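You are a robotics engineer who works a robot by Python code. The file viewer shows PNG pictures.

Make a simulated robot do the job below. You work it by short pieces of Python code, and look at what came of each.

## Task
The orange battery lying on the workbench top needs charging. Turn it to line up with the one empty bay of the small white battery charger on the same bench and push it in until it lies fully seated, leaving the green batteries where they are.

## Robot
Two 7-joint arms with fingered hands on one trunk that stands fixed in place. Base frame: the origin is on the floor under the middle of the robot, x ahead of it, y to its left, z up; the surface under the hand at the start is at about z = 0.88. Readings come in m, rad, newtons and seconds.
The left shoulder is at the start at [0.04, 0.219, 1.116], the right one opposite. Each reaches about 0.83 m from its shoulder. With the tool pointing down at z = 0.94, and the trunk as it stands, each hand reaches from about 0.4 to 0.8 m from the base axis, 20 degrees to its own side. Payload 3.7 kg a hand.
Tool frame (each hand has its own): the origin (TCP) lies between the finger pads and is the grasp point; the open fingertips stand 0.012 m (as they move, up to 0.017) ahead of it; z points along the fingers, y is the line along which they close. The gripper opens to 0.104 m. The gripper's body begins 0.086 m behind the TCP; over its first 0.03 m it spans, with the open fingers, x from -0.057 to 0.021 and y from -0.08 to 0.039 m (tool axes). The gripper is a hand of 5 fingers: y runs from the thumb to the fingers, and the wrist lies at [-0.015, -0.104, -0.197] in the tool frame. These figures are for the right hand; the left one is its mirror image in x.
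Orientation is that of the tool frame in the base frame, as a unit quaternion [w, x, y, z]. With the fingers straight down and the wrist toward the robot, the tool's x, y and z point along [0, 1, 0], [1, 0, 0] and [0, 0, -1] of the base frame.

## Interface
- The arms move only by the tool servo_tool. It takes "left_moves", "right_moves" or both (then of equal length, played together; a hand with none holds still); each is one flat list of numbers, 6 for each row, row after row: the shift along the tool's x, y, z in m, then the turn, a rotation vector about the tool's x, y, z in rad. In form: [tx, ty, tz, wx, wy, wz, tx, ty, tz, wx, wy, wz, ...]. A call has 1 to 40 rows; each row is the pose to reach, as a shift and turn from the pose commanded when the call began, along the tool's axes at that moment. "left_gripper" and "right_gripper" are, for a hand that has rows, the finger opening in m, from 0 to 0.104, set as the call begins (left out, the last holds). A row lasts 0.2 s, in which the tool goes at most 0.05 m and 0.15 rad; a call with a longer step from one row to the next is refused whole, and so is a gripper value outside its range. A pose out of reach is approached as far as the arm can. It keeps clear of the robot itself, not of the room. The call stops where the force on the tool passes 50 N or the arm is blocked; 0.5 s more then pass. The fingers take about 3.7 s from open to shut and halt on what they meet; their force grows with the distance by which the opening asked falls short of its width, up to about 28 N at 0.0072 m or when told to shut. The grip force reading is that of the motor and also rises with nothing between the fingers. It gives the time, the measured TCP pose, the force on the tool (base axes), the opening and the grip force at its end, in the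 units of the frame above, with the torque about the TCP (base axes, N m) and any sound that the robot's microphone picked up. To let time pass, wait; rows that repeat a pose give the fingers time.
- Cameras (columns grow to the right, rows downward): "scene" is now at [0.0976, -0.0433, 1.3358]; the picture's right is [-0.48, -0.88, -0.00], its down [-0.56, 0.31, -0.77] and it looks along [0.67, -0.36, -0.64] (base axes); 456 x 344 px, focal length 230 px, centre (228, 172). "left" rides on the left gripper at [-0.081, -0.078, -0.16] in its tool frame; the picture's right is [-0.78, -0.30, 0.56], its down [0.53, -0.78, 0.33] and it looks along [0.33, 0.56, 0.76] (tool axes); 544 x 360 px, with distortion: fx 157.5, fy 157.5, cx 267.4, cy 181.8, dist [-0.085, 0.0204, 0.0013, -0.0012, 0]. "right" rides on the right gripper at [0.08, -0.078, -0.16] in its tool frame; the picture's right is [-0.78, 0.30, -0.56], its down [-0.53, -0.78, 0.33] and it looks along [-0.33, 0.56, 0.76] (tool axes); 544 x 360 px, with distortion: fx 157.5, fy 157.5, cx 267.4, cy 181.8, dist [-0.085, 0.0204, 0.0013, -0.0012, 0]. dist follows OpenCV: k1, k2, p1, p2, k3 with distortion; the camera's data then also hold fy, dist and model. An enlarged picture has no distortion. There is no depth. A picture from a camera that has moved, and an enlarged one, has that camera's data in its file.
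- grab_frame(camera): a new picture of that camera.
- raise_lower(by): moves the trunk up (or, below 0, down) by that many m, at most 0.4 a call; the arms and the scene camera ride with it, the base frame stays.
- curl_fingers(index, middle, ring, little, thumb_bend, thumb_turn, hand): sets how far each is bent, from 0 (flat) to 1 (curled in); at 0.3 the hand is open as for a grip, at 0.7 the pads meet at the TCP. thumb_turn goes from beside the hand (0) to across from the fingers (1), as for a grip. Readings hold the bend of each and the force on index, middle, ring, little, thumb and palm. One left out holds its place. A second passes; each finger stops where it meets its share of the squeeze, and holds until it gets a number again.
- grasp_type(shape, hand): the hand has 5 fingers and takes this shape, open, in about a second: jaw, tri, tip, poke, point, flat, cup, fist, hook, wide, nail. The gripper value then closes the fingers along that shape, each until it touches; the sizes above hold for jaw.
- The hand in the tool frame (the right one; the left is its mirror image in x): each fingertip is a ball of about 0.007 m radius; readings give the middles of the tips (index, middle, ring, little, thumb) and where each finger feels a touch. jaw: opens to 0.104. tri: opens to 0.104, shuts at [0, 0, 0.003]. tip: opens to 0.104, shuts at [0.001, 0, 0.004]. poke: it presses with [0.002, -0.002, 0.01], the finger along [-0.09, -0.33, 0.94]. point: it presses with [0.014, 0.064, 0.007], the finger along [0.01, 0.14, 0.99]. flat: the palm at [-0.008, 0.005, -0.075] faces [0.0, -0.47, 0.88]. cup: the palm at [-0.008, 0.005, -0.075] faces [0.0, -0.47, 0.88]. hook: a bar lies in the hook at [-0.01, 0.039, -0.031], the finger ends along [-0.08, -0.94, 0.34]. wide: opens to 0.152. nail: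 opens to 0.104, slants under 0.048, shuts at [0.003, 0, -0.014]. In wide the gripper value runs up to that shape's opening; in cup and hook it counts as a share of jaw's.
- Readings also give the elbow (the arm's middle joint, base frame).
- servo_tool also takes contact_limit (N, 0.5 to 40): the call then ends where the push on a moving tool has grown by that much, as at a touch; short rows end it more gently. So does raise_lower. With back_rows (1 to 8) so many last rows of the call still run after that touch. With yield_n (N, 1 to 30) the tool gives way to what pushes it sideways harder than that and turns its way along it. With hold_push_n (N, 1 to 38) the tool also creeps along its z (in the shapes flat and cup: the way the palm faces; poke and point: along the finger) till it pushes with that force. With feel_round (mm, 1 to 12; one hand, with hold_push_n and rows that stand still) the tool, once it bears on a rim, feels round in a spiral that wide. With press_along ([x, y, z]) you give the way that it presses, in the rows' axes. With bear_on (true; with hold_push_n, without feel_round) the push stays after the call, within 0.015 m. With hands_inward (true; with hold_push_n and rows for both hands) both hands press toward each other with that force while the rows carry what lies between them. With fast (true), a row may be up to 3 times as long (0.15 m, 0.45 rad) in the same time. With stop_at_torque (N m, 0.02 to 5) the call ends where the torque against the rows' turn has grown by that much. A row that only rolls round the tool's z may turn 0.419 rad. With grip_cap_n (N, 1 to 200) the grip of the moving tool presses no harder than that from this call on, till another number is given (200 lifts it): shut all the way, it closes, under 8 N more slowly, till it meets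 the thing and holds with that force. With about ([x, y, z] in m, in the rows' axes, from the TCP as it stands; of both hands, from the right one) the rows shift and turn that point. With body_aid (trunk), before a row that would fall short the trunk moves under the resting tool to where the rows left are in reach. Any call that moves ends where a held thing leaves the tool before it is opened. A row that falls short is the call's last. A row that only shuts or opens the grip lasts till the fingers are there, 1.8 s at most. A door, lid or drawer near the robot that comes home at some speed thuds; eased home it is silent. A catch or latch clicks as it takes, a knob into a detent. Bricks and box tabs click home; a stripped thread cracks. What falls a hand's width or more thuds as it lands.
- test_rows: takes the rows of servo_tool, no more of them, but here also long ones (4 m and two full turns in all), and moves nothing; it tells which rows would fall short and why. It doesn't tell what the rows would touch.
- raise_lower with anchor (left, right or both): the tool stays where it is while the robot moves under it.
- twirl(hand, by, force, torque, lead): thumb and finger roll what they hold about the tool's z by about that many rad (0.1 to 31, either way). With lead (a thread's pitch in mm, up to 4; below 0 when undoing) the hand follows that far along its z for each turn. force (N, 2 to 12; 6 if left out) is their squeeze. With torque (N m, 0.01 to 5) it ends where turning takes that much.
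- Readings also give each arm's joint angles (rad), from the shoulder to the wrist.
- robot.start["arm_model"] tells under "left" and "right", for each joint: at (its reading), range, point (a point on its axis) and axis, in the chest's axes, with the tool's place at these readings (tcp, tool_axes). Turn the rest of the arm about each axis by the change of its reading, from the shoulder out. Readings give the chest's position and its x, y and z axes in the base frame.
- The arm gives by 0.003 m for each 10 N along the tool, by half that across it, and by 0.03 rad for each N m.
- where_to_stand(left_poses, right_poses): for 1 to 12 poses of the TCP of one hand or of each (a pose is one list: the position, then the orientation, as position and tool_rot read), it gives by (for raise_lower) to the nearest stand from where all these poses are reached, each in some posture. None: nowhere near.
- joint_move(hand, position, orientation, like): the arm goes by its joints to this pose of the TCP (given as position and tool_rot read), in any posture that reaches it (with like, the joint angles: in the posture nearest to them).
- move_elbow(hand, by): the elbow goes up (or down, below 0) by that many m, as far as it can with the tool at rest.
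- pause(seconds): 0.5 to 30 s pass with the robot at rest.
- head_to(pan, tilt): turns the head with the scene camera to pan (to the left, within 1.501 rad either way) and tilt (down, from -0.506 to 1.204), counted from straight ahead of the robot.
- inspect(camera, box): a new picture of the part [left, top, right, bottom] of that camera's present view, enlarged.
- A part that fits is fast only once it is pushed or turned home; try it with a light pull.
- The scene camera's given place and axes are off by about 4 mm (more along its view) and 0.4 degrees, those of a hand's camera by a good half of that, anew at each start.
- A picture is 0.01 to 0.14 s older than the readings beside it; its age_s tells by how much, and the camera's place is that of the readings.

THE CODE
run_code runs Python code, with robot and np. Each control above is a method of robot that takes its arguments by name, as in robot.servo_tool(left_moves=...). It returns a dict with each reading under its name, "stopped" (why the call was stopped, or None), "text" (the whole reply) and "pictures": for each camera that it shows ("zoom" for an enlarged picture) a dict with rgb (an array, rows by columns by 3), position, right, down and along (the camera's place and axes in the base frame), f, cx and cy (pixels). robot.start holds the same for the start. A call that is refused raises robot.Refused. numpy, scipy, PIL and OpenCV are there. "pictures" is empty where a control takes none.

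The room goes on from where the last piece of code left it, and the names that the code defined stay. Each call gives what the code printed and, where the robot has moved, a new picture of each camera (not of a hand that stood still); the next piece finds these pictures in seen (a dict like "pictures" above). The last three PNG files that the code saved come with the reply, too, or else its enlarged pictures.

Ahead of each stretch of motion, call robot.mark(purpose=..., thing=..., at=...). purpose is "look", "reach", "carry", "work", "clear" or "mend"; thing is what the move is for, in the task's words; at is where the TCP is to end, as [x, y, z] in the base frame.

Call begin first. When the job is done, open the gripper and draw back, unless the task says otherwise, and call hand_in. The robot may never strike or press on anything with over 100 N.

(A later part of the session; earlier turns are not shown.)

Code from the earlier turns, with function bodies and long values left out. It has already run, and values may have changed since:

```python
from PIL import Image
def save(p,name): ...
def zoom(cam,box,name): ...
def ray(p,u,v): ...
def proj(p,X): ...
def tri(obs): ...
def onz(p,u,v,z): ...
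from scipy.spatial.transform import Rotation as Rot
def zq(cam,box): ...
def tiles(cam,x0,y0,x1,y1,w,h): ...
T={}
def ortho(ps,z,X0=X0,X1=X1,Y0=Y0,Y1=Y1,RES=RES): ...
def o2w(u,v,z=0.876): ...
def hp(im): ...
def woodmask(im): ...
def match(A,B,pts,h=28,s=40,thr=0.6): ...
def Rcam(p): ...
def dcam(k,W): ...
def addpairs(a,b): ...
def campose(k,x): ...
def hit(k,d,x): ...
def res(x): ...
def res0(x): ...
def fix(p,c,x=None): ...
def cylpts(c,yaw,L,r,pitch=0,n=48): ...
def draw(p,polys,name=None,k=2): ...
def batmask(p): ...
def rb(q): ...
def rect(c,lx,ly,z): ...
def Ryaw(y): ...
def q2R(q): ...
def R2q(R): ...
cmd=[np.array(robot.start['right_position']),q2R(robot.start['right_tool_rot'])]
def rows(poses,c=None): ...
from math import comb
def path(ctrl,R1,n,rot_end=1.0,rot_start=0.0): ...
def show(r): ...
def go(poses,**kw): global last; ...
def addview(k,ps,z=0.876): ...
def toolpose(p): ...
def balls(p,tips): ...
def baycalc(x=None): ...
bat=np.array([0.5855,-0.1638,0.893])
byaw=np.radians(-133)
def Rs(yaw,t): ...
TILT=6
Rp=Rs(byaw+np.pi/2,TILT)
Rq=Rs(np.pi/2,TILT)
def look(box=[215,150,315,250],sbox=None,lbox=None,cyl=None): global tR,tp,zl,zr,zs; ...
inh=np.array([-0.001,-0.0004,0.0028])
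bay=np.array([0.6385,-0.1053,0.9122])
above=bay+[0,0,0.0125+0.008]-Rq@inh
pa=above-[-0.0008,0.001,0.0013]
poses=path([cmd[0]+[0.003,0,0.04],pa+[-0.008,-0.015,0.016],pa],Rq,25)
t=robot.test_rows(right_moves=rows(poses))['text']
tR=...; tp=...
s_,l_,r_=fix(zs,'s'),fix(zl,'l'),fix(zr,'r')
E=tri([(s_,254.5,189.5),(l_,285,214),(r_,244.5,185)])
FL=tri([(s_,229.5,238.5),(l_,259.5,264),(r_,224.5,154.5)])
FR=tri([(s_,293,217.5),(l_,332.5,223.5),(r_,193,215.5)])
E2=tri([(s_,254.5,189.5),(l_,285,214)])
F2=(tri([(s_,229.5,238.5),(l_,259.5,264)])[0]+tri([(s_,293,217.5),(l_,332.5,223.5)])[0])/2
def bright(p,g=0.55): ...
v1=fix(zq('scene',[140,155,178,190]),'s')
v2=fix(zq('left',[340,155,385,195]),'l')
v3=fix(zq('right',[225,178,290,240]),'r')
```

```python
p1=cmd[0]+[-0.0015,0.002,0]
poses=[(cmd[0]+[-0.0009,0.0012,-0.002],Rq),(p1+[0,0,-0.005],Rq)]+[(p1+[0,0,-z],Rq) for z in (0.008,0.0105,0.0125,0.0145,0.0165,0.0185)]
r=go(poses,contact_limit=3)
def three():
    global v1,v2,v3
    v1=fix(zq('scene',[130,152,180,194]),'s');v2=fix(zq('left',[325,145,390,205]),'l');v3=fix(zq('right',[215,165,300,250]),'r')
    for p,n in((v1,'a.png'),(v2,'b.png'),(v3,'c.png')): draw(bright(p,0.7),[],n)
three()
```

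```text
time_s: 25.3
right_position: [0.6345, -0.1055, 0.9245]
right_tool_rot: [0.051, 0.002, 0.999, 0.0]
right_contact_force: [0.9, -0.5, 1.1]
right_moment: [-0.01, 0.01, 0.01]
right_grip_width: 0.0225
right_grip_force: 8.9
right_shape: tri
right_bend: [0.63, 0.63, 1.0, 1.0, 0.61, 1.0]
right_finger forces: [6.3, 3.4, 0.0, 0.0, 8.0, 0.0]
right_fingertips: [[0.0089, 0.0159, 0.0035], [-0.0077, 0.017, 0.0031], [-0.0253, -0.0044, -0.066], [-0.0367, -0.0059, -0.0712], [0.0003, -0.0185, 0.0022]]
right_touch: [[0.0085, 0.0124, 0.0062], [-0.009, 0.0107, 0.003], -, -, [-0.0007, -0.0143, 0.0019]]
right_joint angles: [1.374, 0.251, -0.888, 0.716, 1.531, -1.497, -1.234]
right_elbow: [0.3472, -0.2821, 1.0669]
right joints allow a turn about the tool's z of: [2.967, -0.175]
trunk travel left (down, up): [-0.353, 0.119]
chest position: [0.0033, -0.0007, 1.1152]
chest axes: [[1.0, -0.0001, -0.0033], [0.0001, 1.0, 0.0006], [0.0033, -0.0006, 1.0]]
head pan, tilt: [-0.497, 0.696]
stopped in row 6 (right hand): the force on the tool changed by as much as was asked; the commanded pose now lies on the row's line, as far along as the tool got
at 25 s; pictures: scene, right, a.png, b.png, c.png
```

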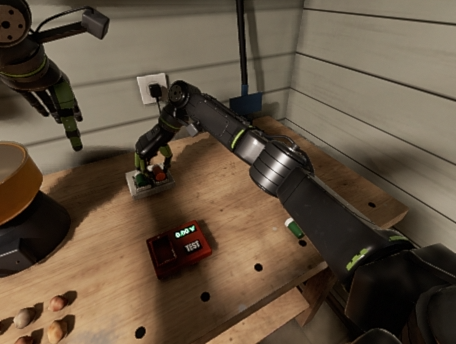

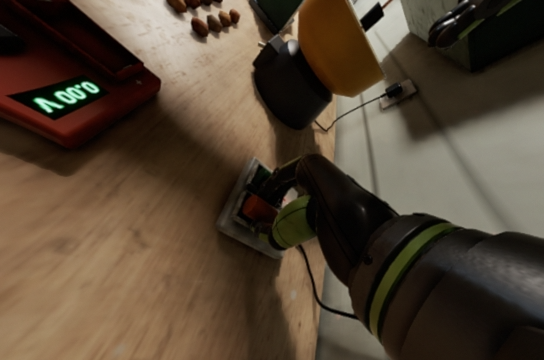

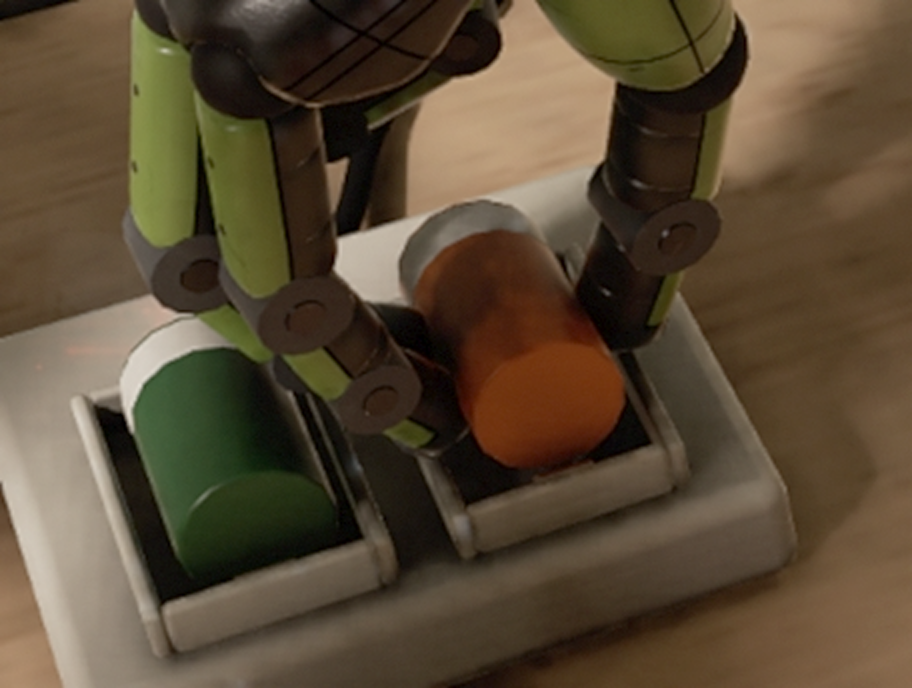

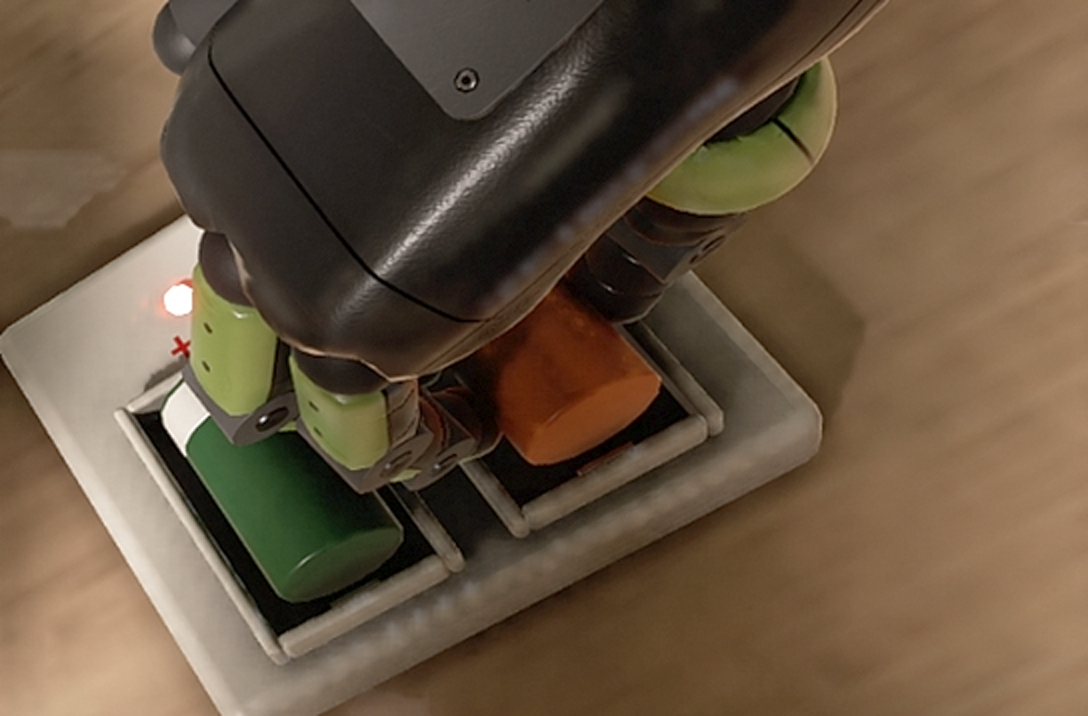

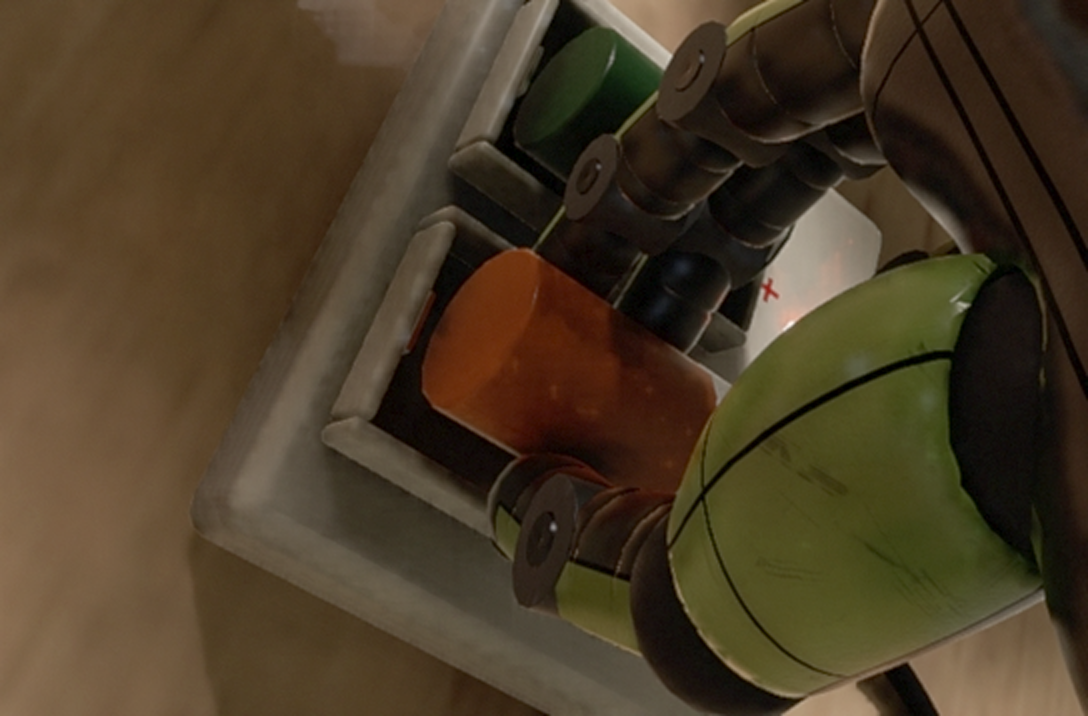

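```python
E=tri([(v1,273.5,203),(v2,297,211.5),(v3,240,165)])
FL=tri([(v1,230,262),(v2,259.5,263),(v3,221,107)]);FR=tri([(v1,339,226),(v2,358,209),(v3,167,215)])
G=tri([(v2,172,281),(v1,130,264)])
o=E[0]-(FL[0]+FR[0])/2;print(E,FL,FR,G,o)
if 0.004<o[0]<0.009 and abs(o[1])<0.003:
    r=go([(cmd[0],cmd[1])],right_gripper=0.031)
    three()
```

```text
(array([ 0.6134, -0.1063,  0.9235]), array([0.0002, 0.0002, 0.0002])) (array([ 0.6067, -0.0869,  0.9105]), array([0.0003, 0.0006, 0.0006])) (array([ 0.6066, -0.1245,  0.9103]), array([0.0006, 0.0012, 0.0016])) (array([ 0.6154, -0.0573,  0.916 ]), array([0.0002, 0.0002])) [ 0.0068 -0.0006  0.0131]
time_s: 26.6
right_position: [0.6342, -0.105, 0.9242]
right_tool_rot: [0.051, 0.001, 0.999, 0.001]
right_contact_force: [0.3, 0.4, -0.2]
right_mean force: [0.28, -0.41, 0.48]
right_moment: [0.02, -0.04, 0.0]
right_grip_width: 0.0303
right_grip_force: 0.0
right_shape: tri
right_bend: [0.58, 0.59, 0.99, 1.0, 0.58, 1.0]
right_finger forces: [0.1, 0.1, 0.0, 0.1, 0.3, 0.1]
right_fingertips: [[0.008, 0.0215, 0.0035], [-0.0078, 0.0217, 0.0039], [-0.0247, -0.0056, -0.0622], [-0.037, -0.0074, -0.0703], [-0.0002, -0.0232, 0.0031]]
right_joint angles: [1.374, 0.251, -0.888, 0.716, 1.531, -1.496, -1.234]
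right_elbow: [0.3472, -0.2821, 1.0669]
right joints allow a turn about the tool's z of: [2.967, -0.175]
trunk travel left (down, up): [-0.353, 0.119]
chest position: [0.0032, -0.0005, 1.1153]
chest axes: [[1.0, 0.0001, -0.0032], [-0.0001, 1.0, 0.0004], [0.0032, -0.0004, 1.0]]
head pan, tilt: [-0.497, 0.696]
at 27 s; pictures: scene, right, a.png, b.png, c.png
```

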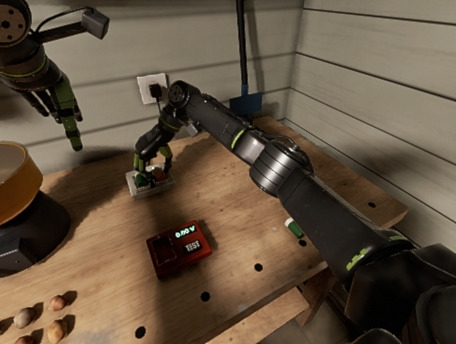

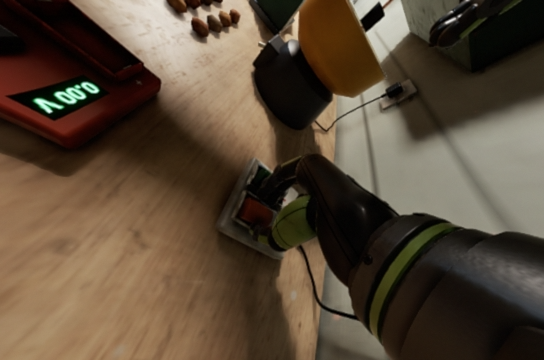

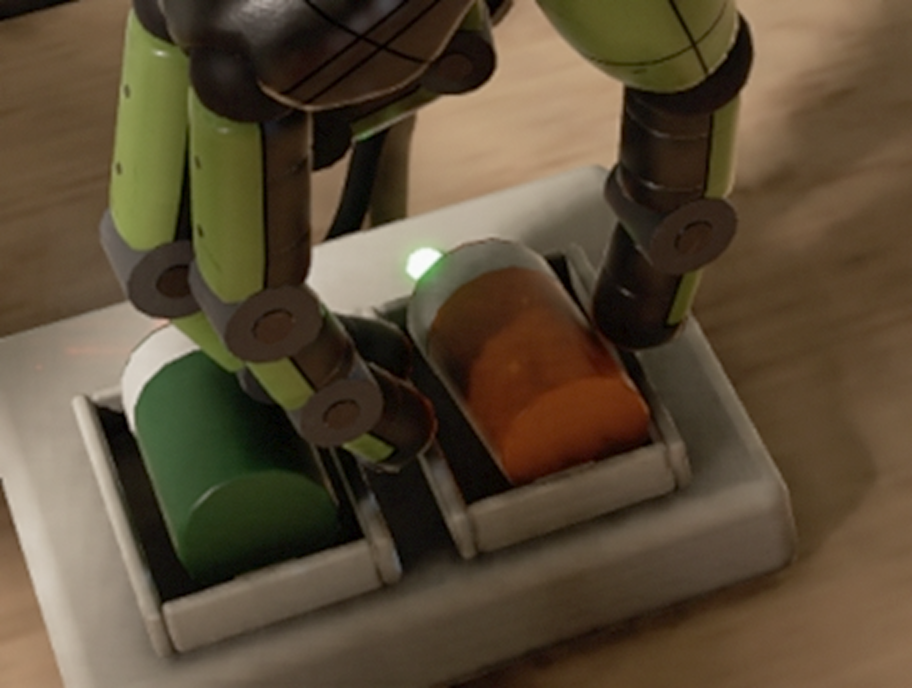

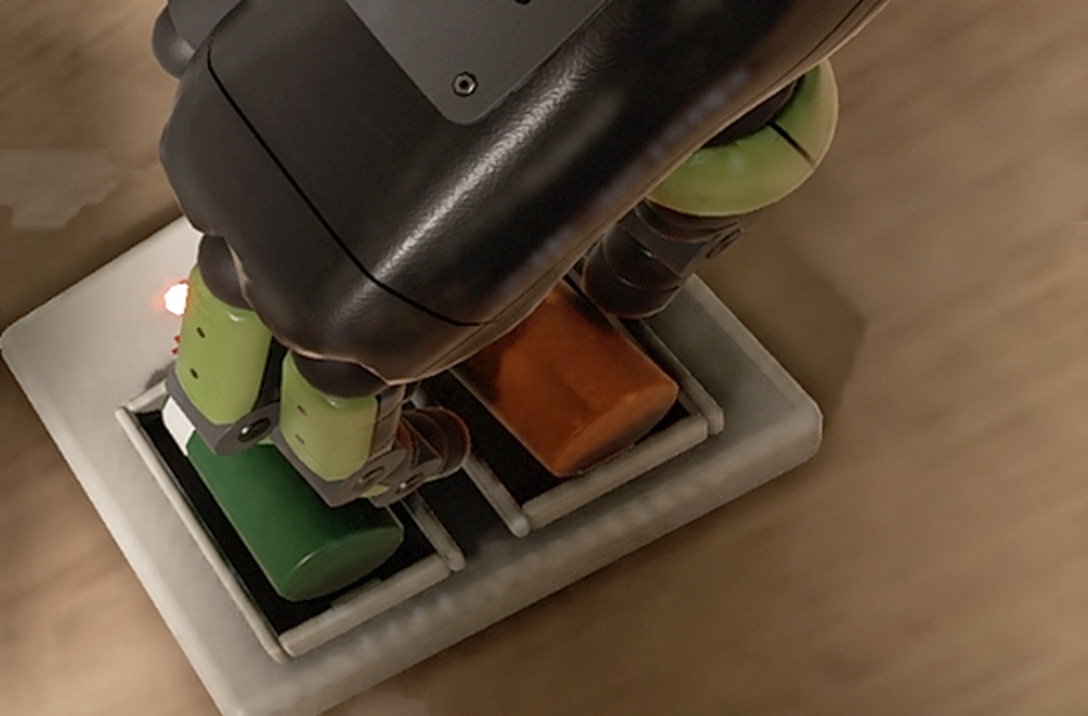

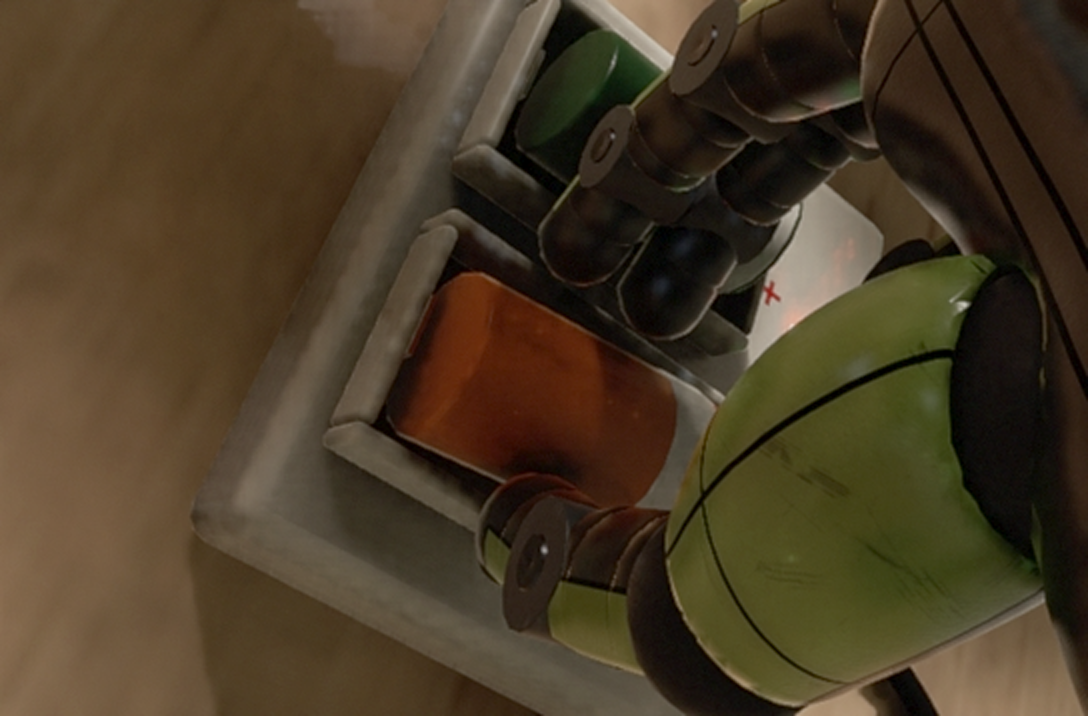

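```python
E=tri([(v1,287,221),(v2,307.5,215),(v3,221,177)]);print(E,'green',G)
ax=np.array([E[0][0]+0.0238,E[0][1]+0.0003,E[0][2]])
tp,tR=toolpose(zq('right',[215,165,300,250]))
M=tri([(v3,292,115),(v1,197,212),(v2,215,220)]);print('index by cameras',M,'by reading',tp+tR@np.array(last['right_fingertips'][0]))
for p,n in((v1,'a.png'),(v2,'b.png'),(v3,'c.png')): draw(bright(p,0.7),list(cylpts(ax,0,0.047,0.0125))+balls(p,(tp+np.array(last['right_fingertips'])@tR.T)[[0,1,4]]),n)
print(ax,tp,cmd[0])
```

```text
(array([ 0.6126, -0.1087,  0.9158]), array([0.0005, 0.0004, 0.0005])) green (array([ 0.6154, -0.0573,  0.916 ]), array([0.0002, 0.0002]))
index by cameras (array([ 0.6245, -0.0819,  0.9224]), array([0.0013, 0.0013, 0.0015])) by reading [ 0.6271 -0.0813  0.9196]
[ 0.6364 -0.1084  0.9158] [ 0.6346 -0.1028  0.924 ] [ 0.6345 -0.1055  0.9245]
at 27 s; pictures: a.png, b.png, c.png
```

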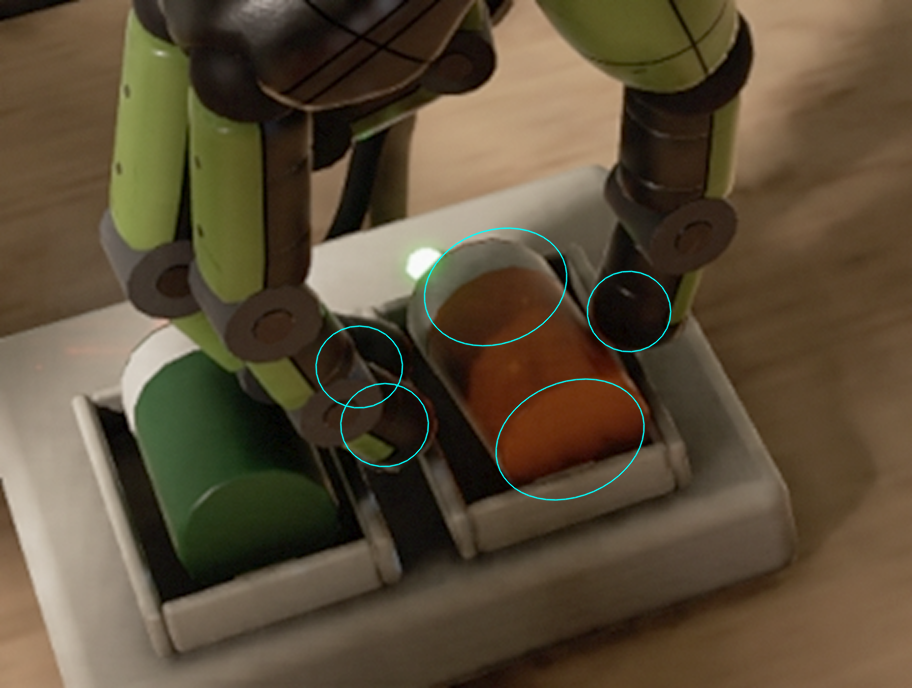

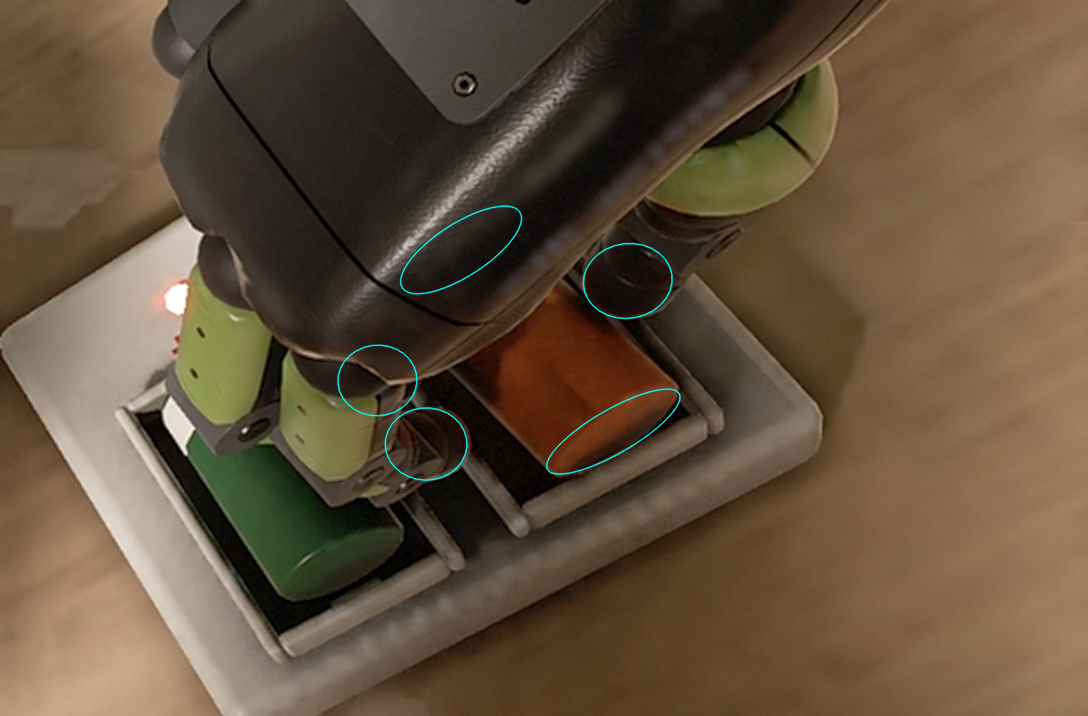

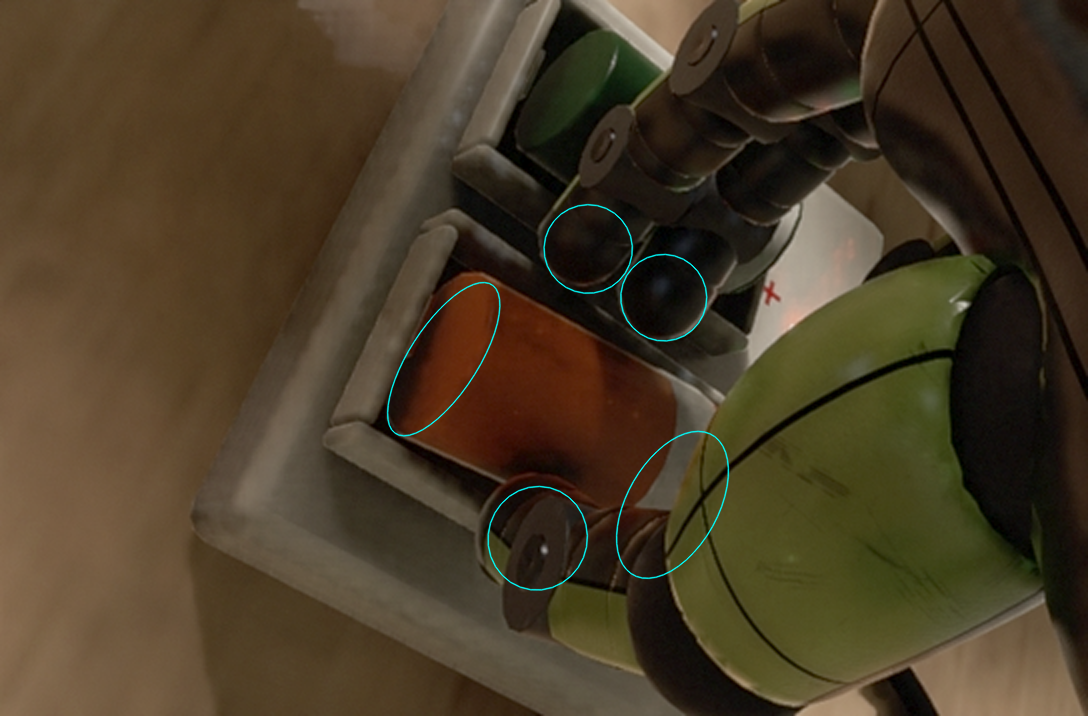

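```python
top=cmd[0]+[0.003,-0.0252,0.019]
robot.mark(purpose='work',thing='orange battery',at=[float(v) for v in top+[0,0,-0.006]])
r=go(path([cmd[0]+[0,0,0.025],top+[0,0,0.008],top],cmd[1],7))
if not r['stopped']:
    r=go([(cmd[0]+[0,0,-z],cmd[1]) for z in np.arange(0.0015,0.0125,0.0012)],contact_limit=7)
three()
```

```text
time_s: 28.4
right_position: [0.6383, -0.1288, 0.9429]
right_tool_rot: [0.051, 0.001, 0.999, 0.001]
right_contact_force: [0.4, 0.0, -0.1]
right_moment: [0.0, -0.02, 0.04]
right_grip_width: 0.0318
right_grip_force: 0.0
right_shape: tri
right_bend: [0.58, 0.58, 0.95, 0.96, 0.57, 1.0]
right_finger forces: [0.0, 0.1, 0.0, 0.1, 0.0, 0.0]
right_fingertips: [[0.008, 0.0215, 0.0035], [-0.0084, 0.0226, 0.0045], [-0.0252, -0.0071, -0.0553], [-0.0373, -0.0088, -0.0615], [-0.0002, -0.0232, 0.0031]]
right_joint angles: [1.417, 0.265, -0.869, 0.653, 1.534, -1.548, -1.283]
right_elbow: [0.3491, -0.288, 1.082]
right joints allow a turn about the tool's z of: [2.967, -0.175]
trunk travel left (down, up): [-0.353, 0.119]
chest position: [0.0032, -0.0004, 1.1153]
chest axes: [[1.0, 0.0, -0.0033], [0.0, 1.0, 0.0004], [0.0033, -0.0004, 1.0]]
head pan, tilt: [-0.497, 0.696]
time_s: 30.6
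right_position: [0.6373, -0.1282, 0.9411]
right_tool_rot: [0.052, 0.001, 0.999, 0.005]
right_contact_force: [0.9, -0.3, 2.3]
right_moment: [0.04, 0.03, 0.0]
right_grip_width: 0.0306
right_grip_force: 0.0
right_shape: tri
right_bend: [0.57, 0.58, 0.95, 0.96, 0.57, 1.0]
right_finger forces: [2.7, 0.0, 0.1, 0.0, 0.0, 0.1]
right_fingertips: [[0.009, 0.0233, 0.0041], [-0.0084, 0.0226, 0.0045], [-0.0252, -0.0071, -0.0553], [-0.0373, -0.0088, -0.0615], [-0.0002, -0.0232, 0.0031]]
right_touch: [[0.0129, 0.0246, 0.012], -, -, -, -]
right_joint angles: [1.401, 0.278, -0.859, 0.677, 1.536, -1.543, -1.276]
right_elbow: [0.3454, -0.2918, 1.0765]
right joints allow a turn about the tool's z of: [3.142, -0.175]
trunk travel left (down, up): [-0.353, 0.119]
chest position: [0.0028, -0.0006, 1.1152]
chest axes: [[1.0, -0.0001, -0.0029], [0.0001, 1.0, 0.0006], [0.0029, -0.0006, 1.0]]
head pan, tilt: [-0.497, 0.696]
stopped in row 8 (right hand): the force on the tool changed by as much as was asked; the commanded pose now lies on the row's line, as far along as the tool got
at 31 s; pictures: scene, right, a.png, b.png, c.png
```

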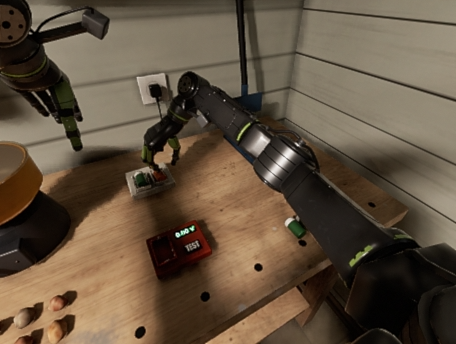

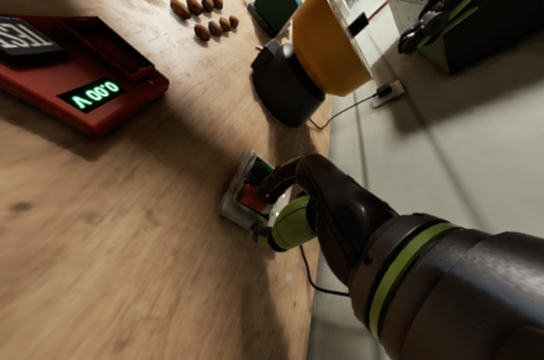

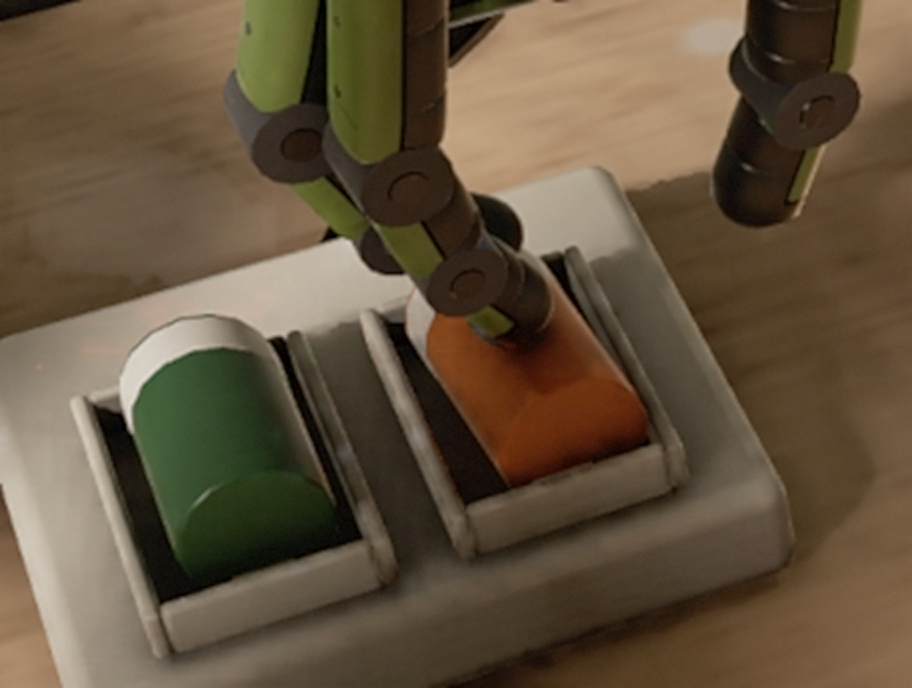

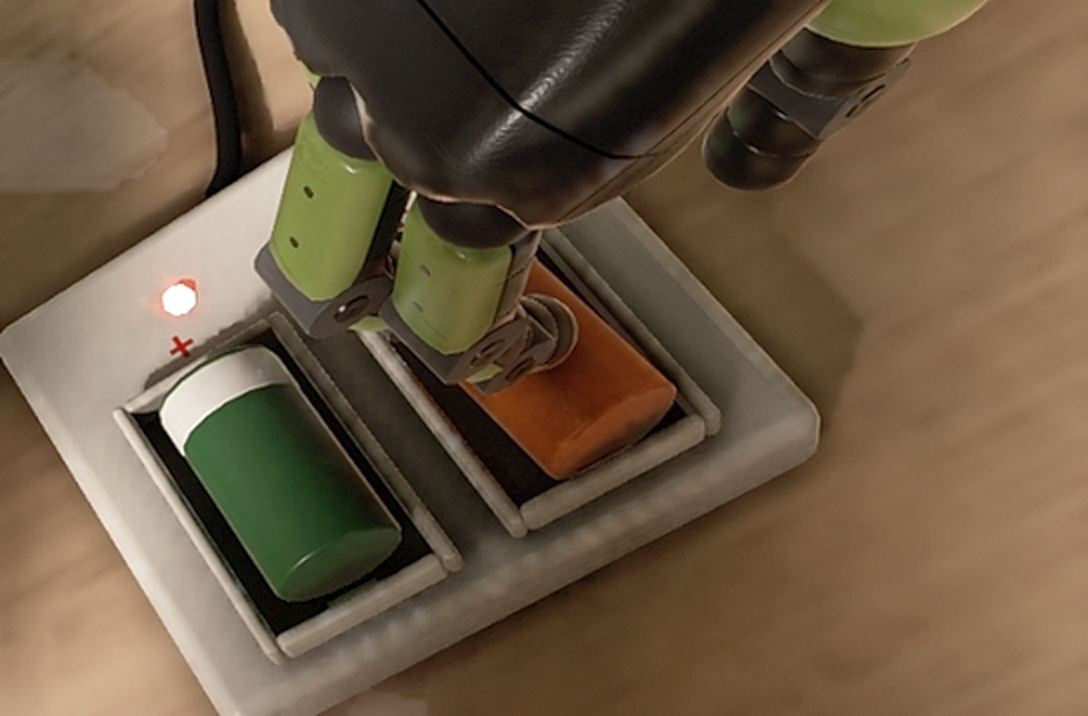

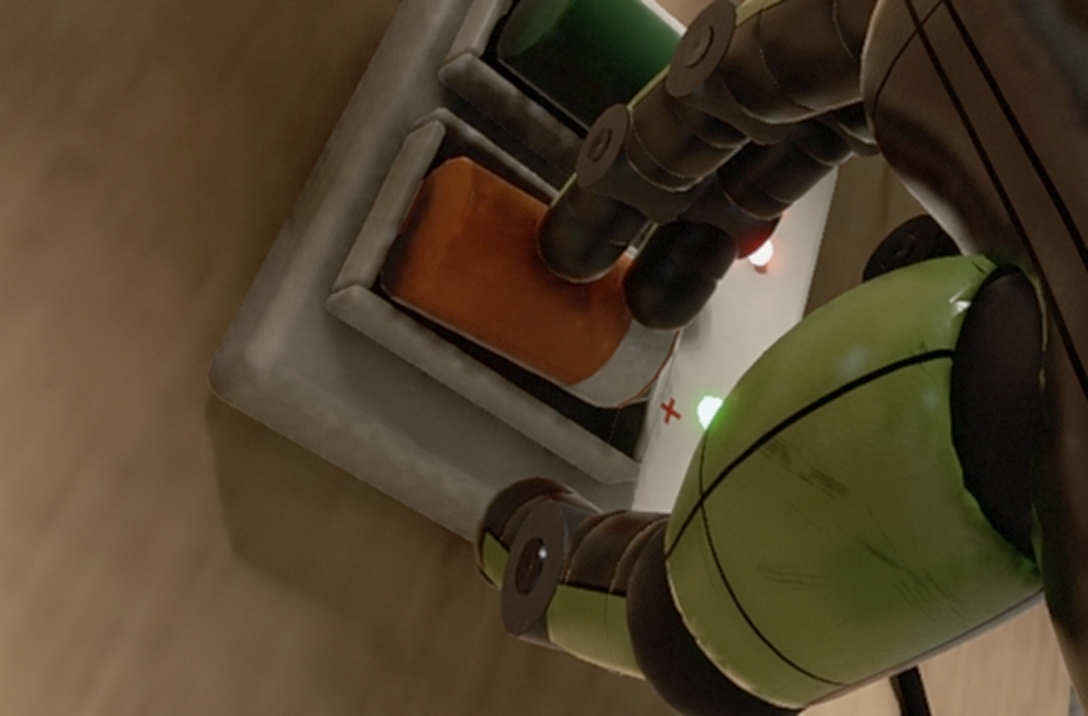

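```python
end=np.array([0.53,-0.23,1.03]);P=[cmd[0],cmd[0]+[-0.002,0,0.05],end+[0.03,0.03,-0.005],end]
Re=Rs(np.radians(60),TILT);rv=Rot.from_matrix(cmd[1].T@Re).as_rotvec();poses=[]
for s in (0.04,0.12,0.23,0.36,0.5,0.64,0.77,0.88,0.96,1.0):
    poses.append((sum(comb(3,k)*s**k*(1-s)**(3-k)*P[k] for k in range(4)),cmd[1]@Rot.from_rotvec(rv*s*s*(3-2*s)).as_matrix()))
t=robot.test_rows(right_moves=rows(poses))['text'];print(t)
if t.startswith('every row'):
    robot.mark(purpose='clear',thing='orange battery',at=[float(v) for v in end])
    r=go(poses,right_gripper=0.08)
f1=zq('scene',[115,150,185,210]);f2=zq('left',[305,135,390,215]);f3=zq('scene',[270,190,340,245])
draw(f1,[],'a.png');draw(f2,[],'b.png')
Image.fromarray(np.hstack([ortho([f3],0.876,0.26,0.40,-0.48,-0.28,0.0004),ortho(T['s0'],0.876,0.26,0.40,-0.48,-0.28,0.0004)])).save('c.png')
```

```text
every row is in reach
right fingertips at the last pose, as now bent (base frame): [[0.535, -0.205, 1.024], [0.549, -0.214, 1.026], [0.544, -0.245, 1.086], [0.553, -0.251, 1.095], [0.519, -0.25, 1.026]]
time_s: 33.6
right_position: [0.5297, -0.2318, 1.0284]
right_tool_rot: [0.053, 0.257, 0.965, -0.017]
right_contact_force: [0.1, 0.2, 1.1]
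right_moment: [-0.04, 0.01, 0.0]
right_grip_width: 0.0802
right_grip_force: 0.0
right_shape: tri
right_bend: [0.39, 0.39, 0.95, 0.96, 0.39, 0.99]
right_finger forces: [0.1, 0.1, 0.1, 0.0, 0.1, 0.0]
right_fingertips: [[0.0092, 0.0474, 0.0047], [-0.0086, 0.0473, 0.0035], [-0.0252, -0.0071, -0.0553], [-0.0373, -0.0088, -0.0615], [-0.0001, -0.0478, 0.0035]]
right_joint angles: [1.279, 0.82, -0.738, 1.599, 1.513, -1.552, -0.414]
right_elbow: [0.2611, -0.4407, 1.0636]
right joints allow a turn about the tool's z of: [3.665, -2.094]
trunk travel left (down, up): [-0.353, 0.119]
chest position: [0.0044, -0.0001, 1.1144]
chest axes: [[1.0, 0.0, -0.0026], [0.0, 1.0, 0.0012], [0.0026, -0.0012, 1.0]]
head pan, tilt: [-0.497, 0.696]
at 34 s; pictures: scene, right, a.png, b.png, c.png
```

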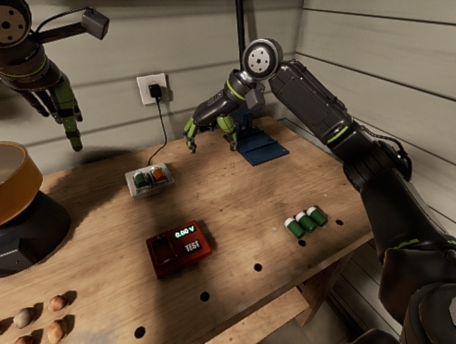

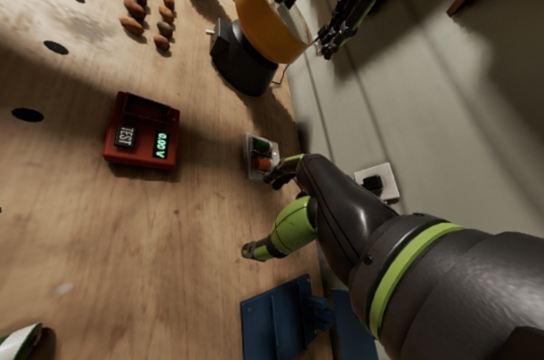

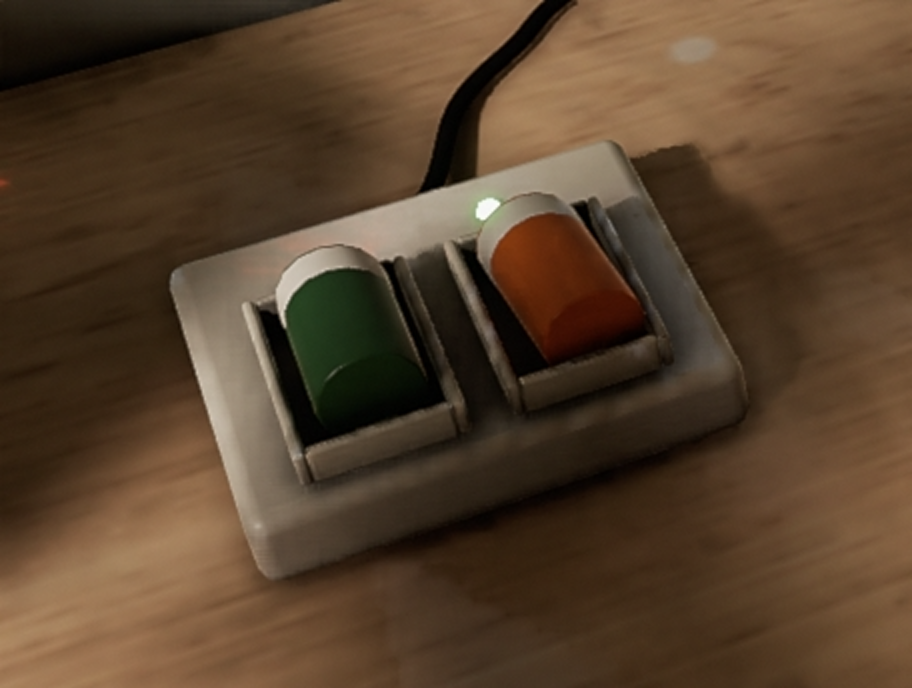

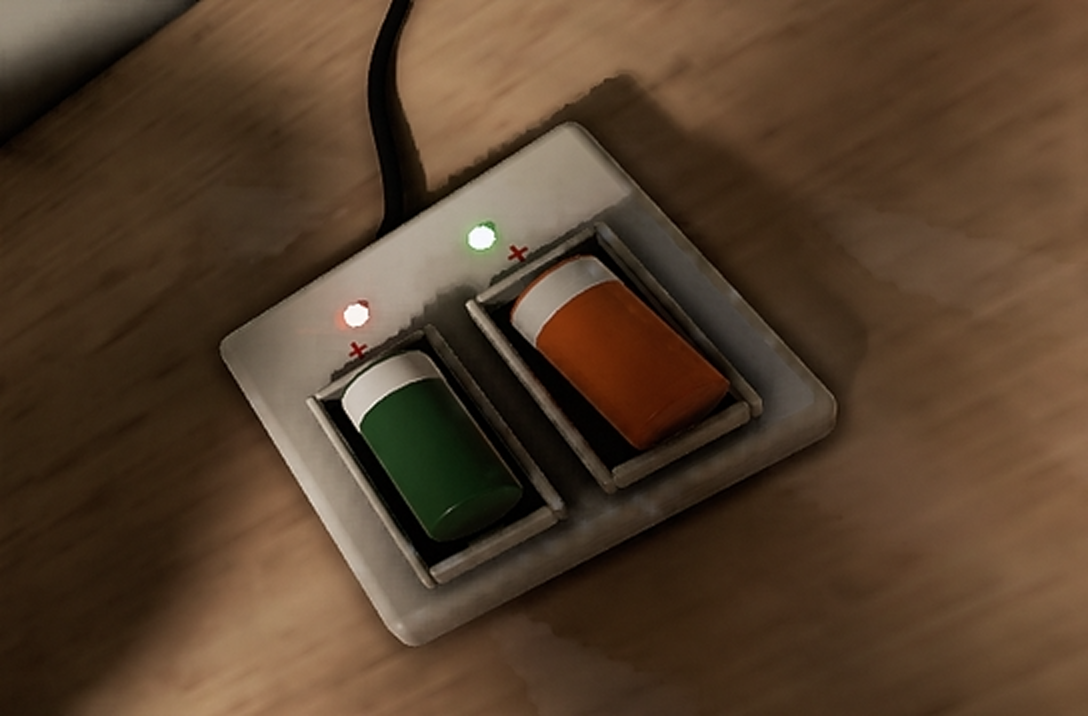

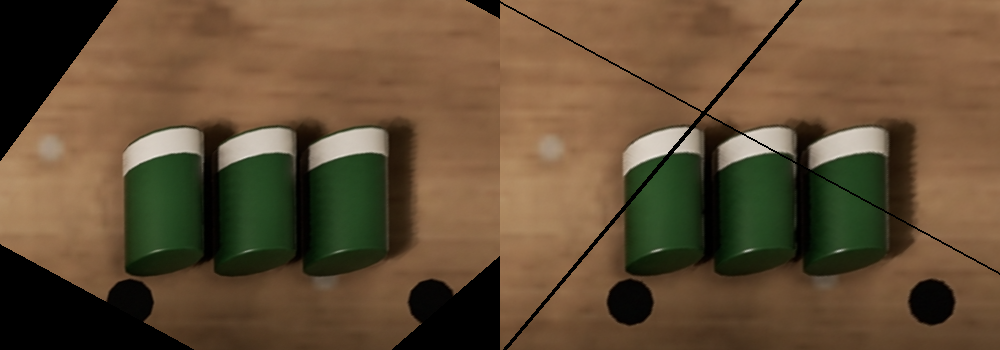

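Request:
hand_in()

```text
Handed in.
```

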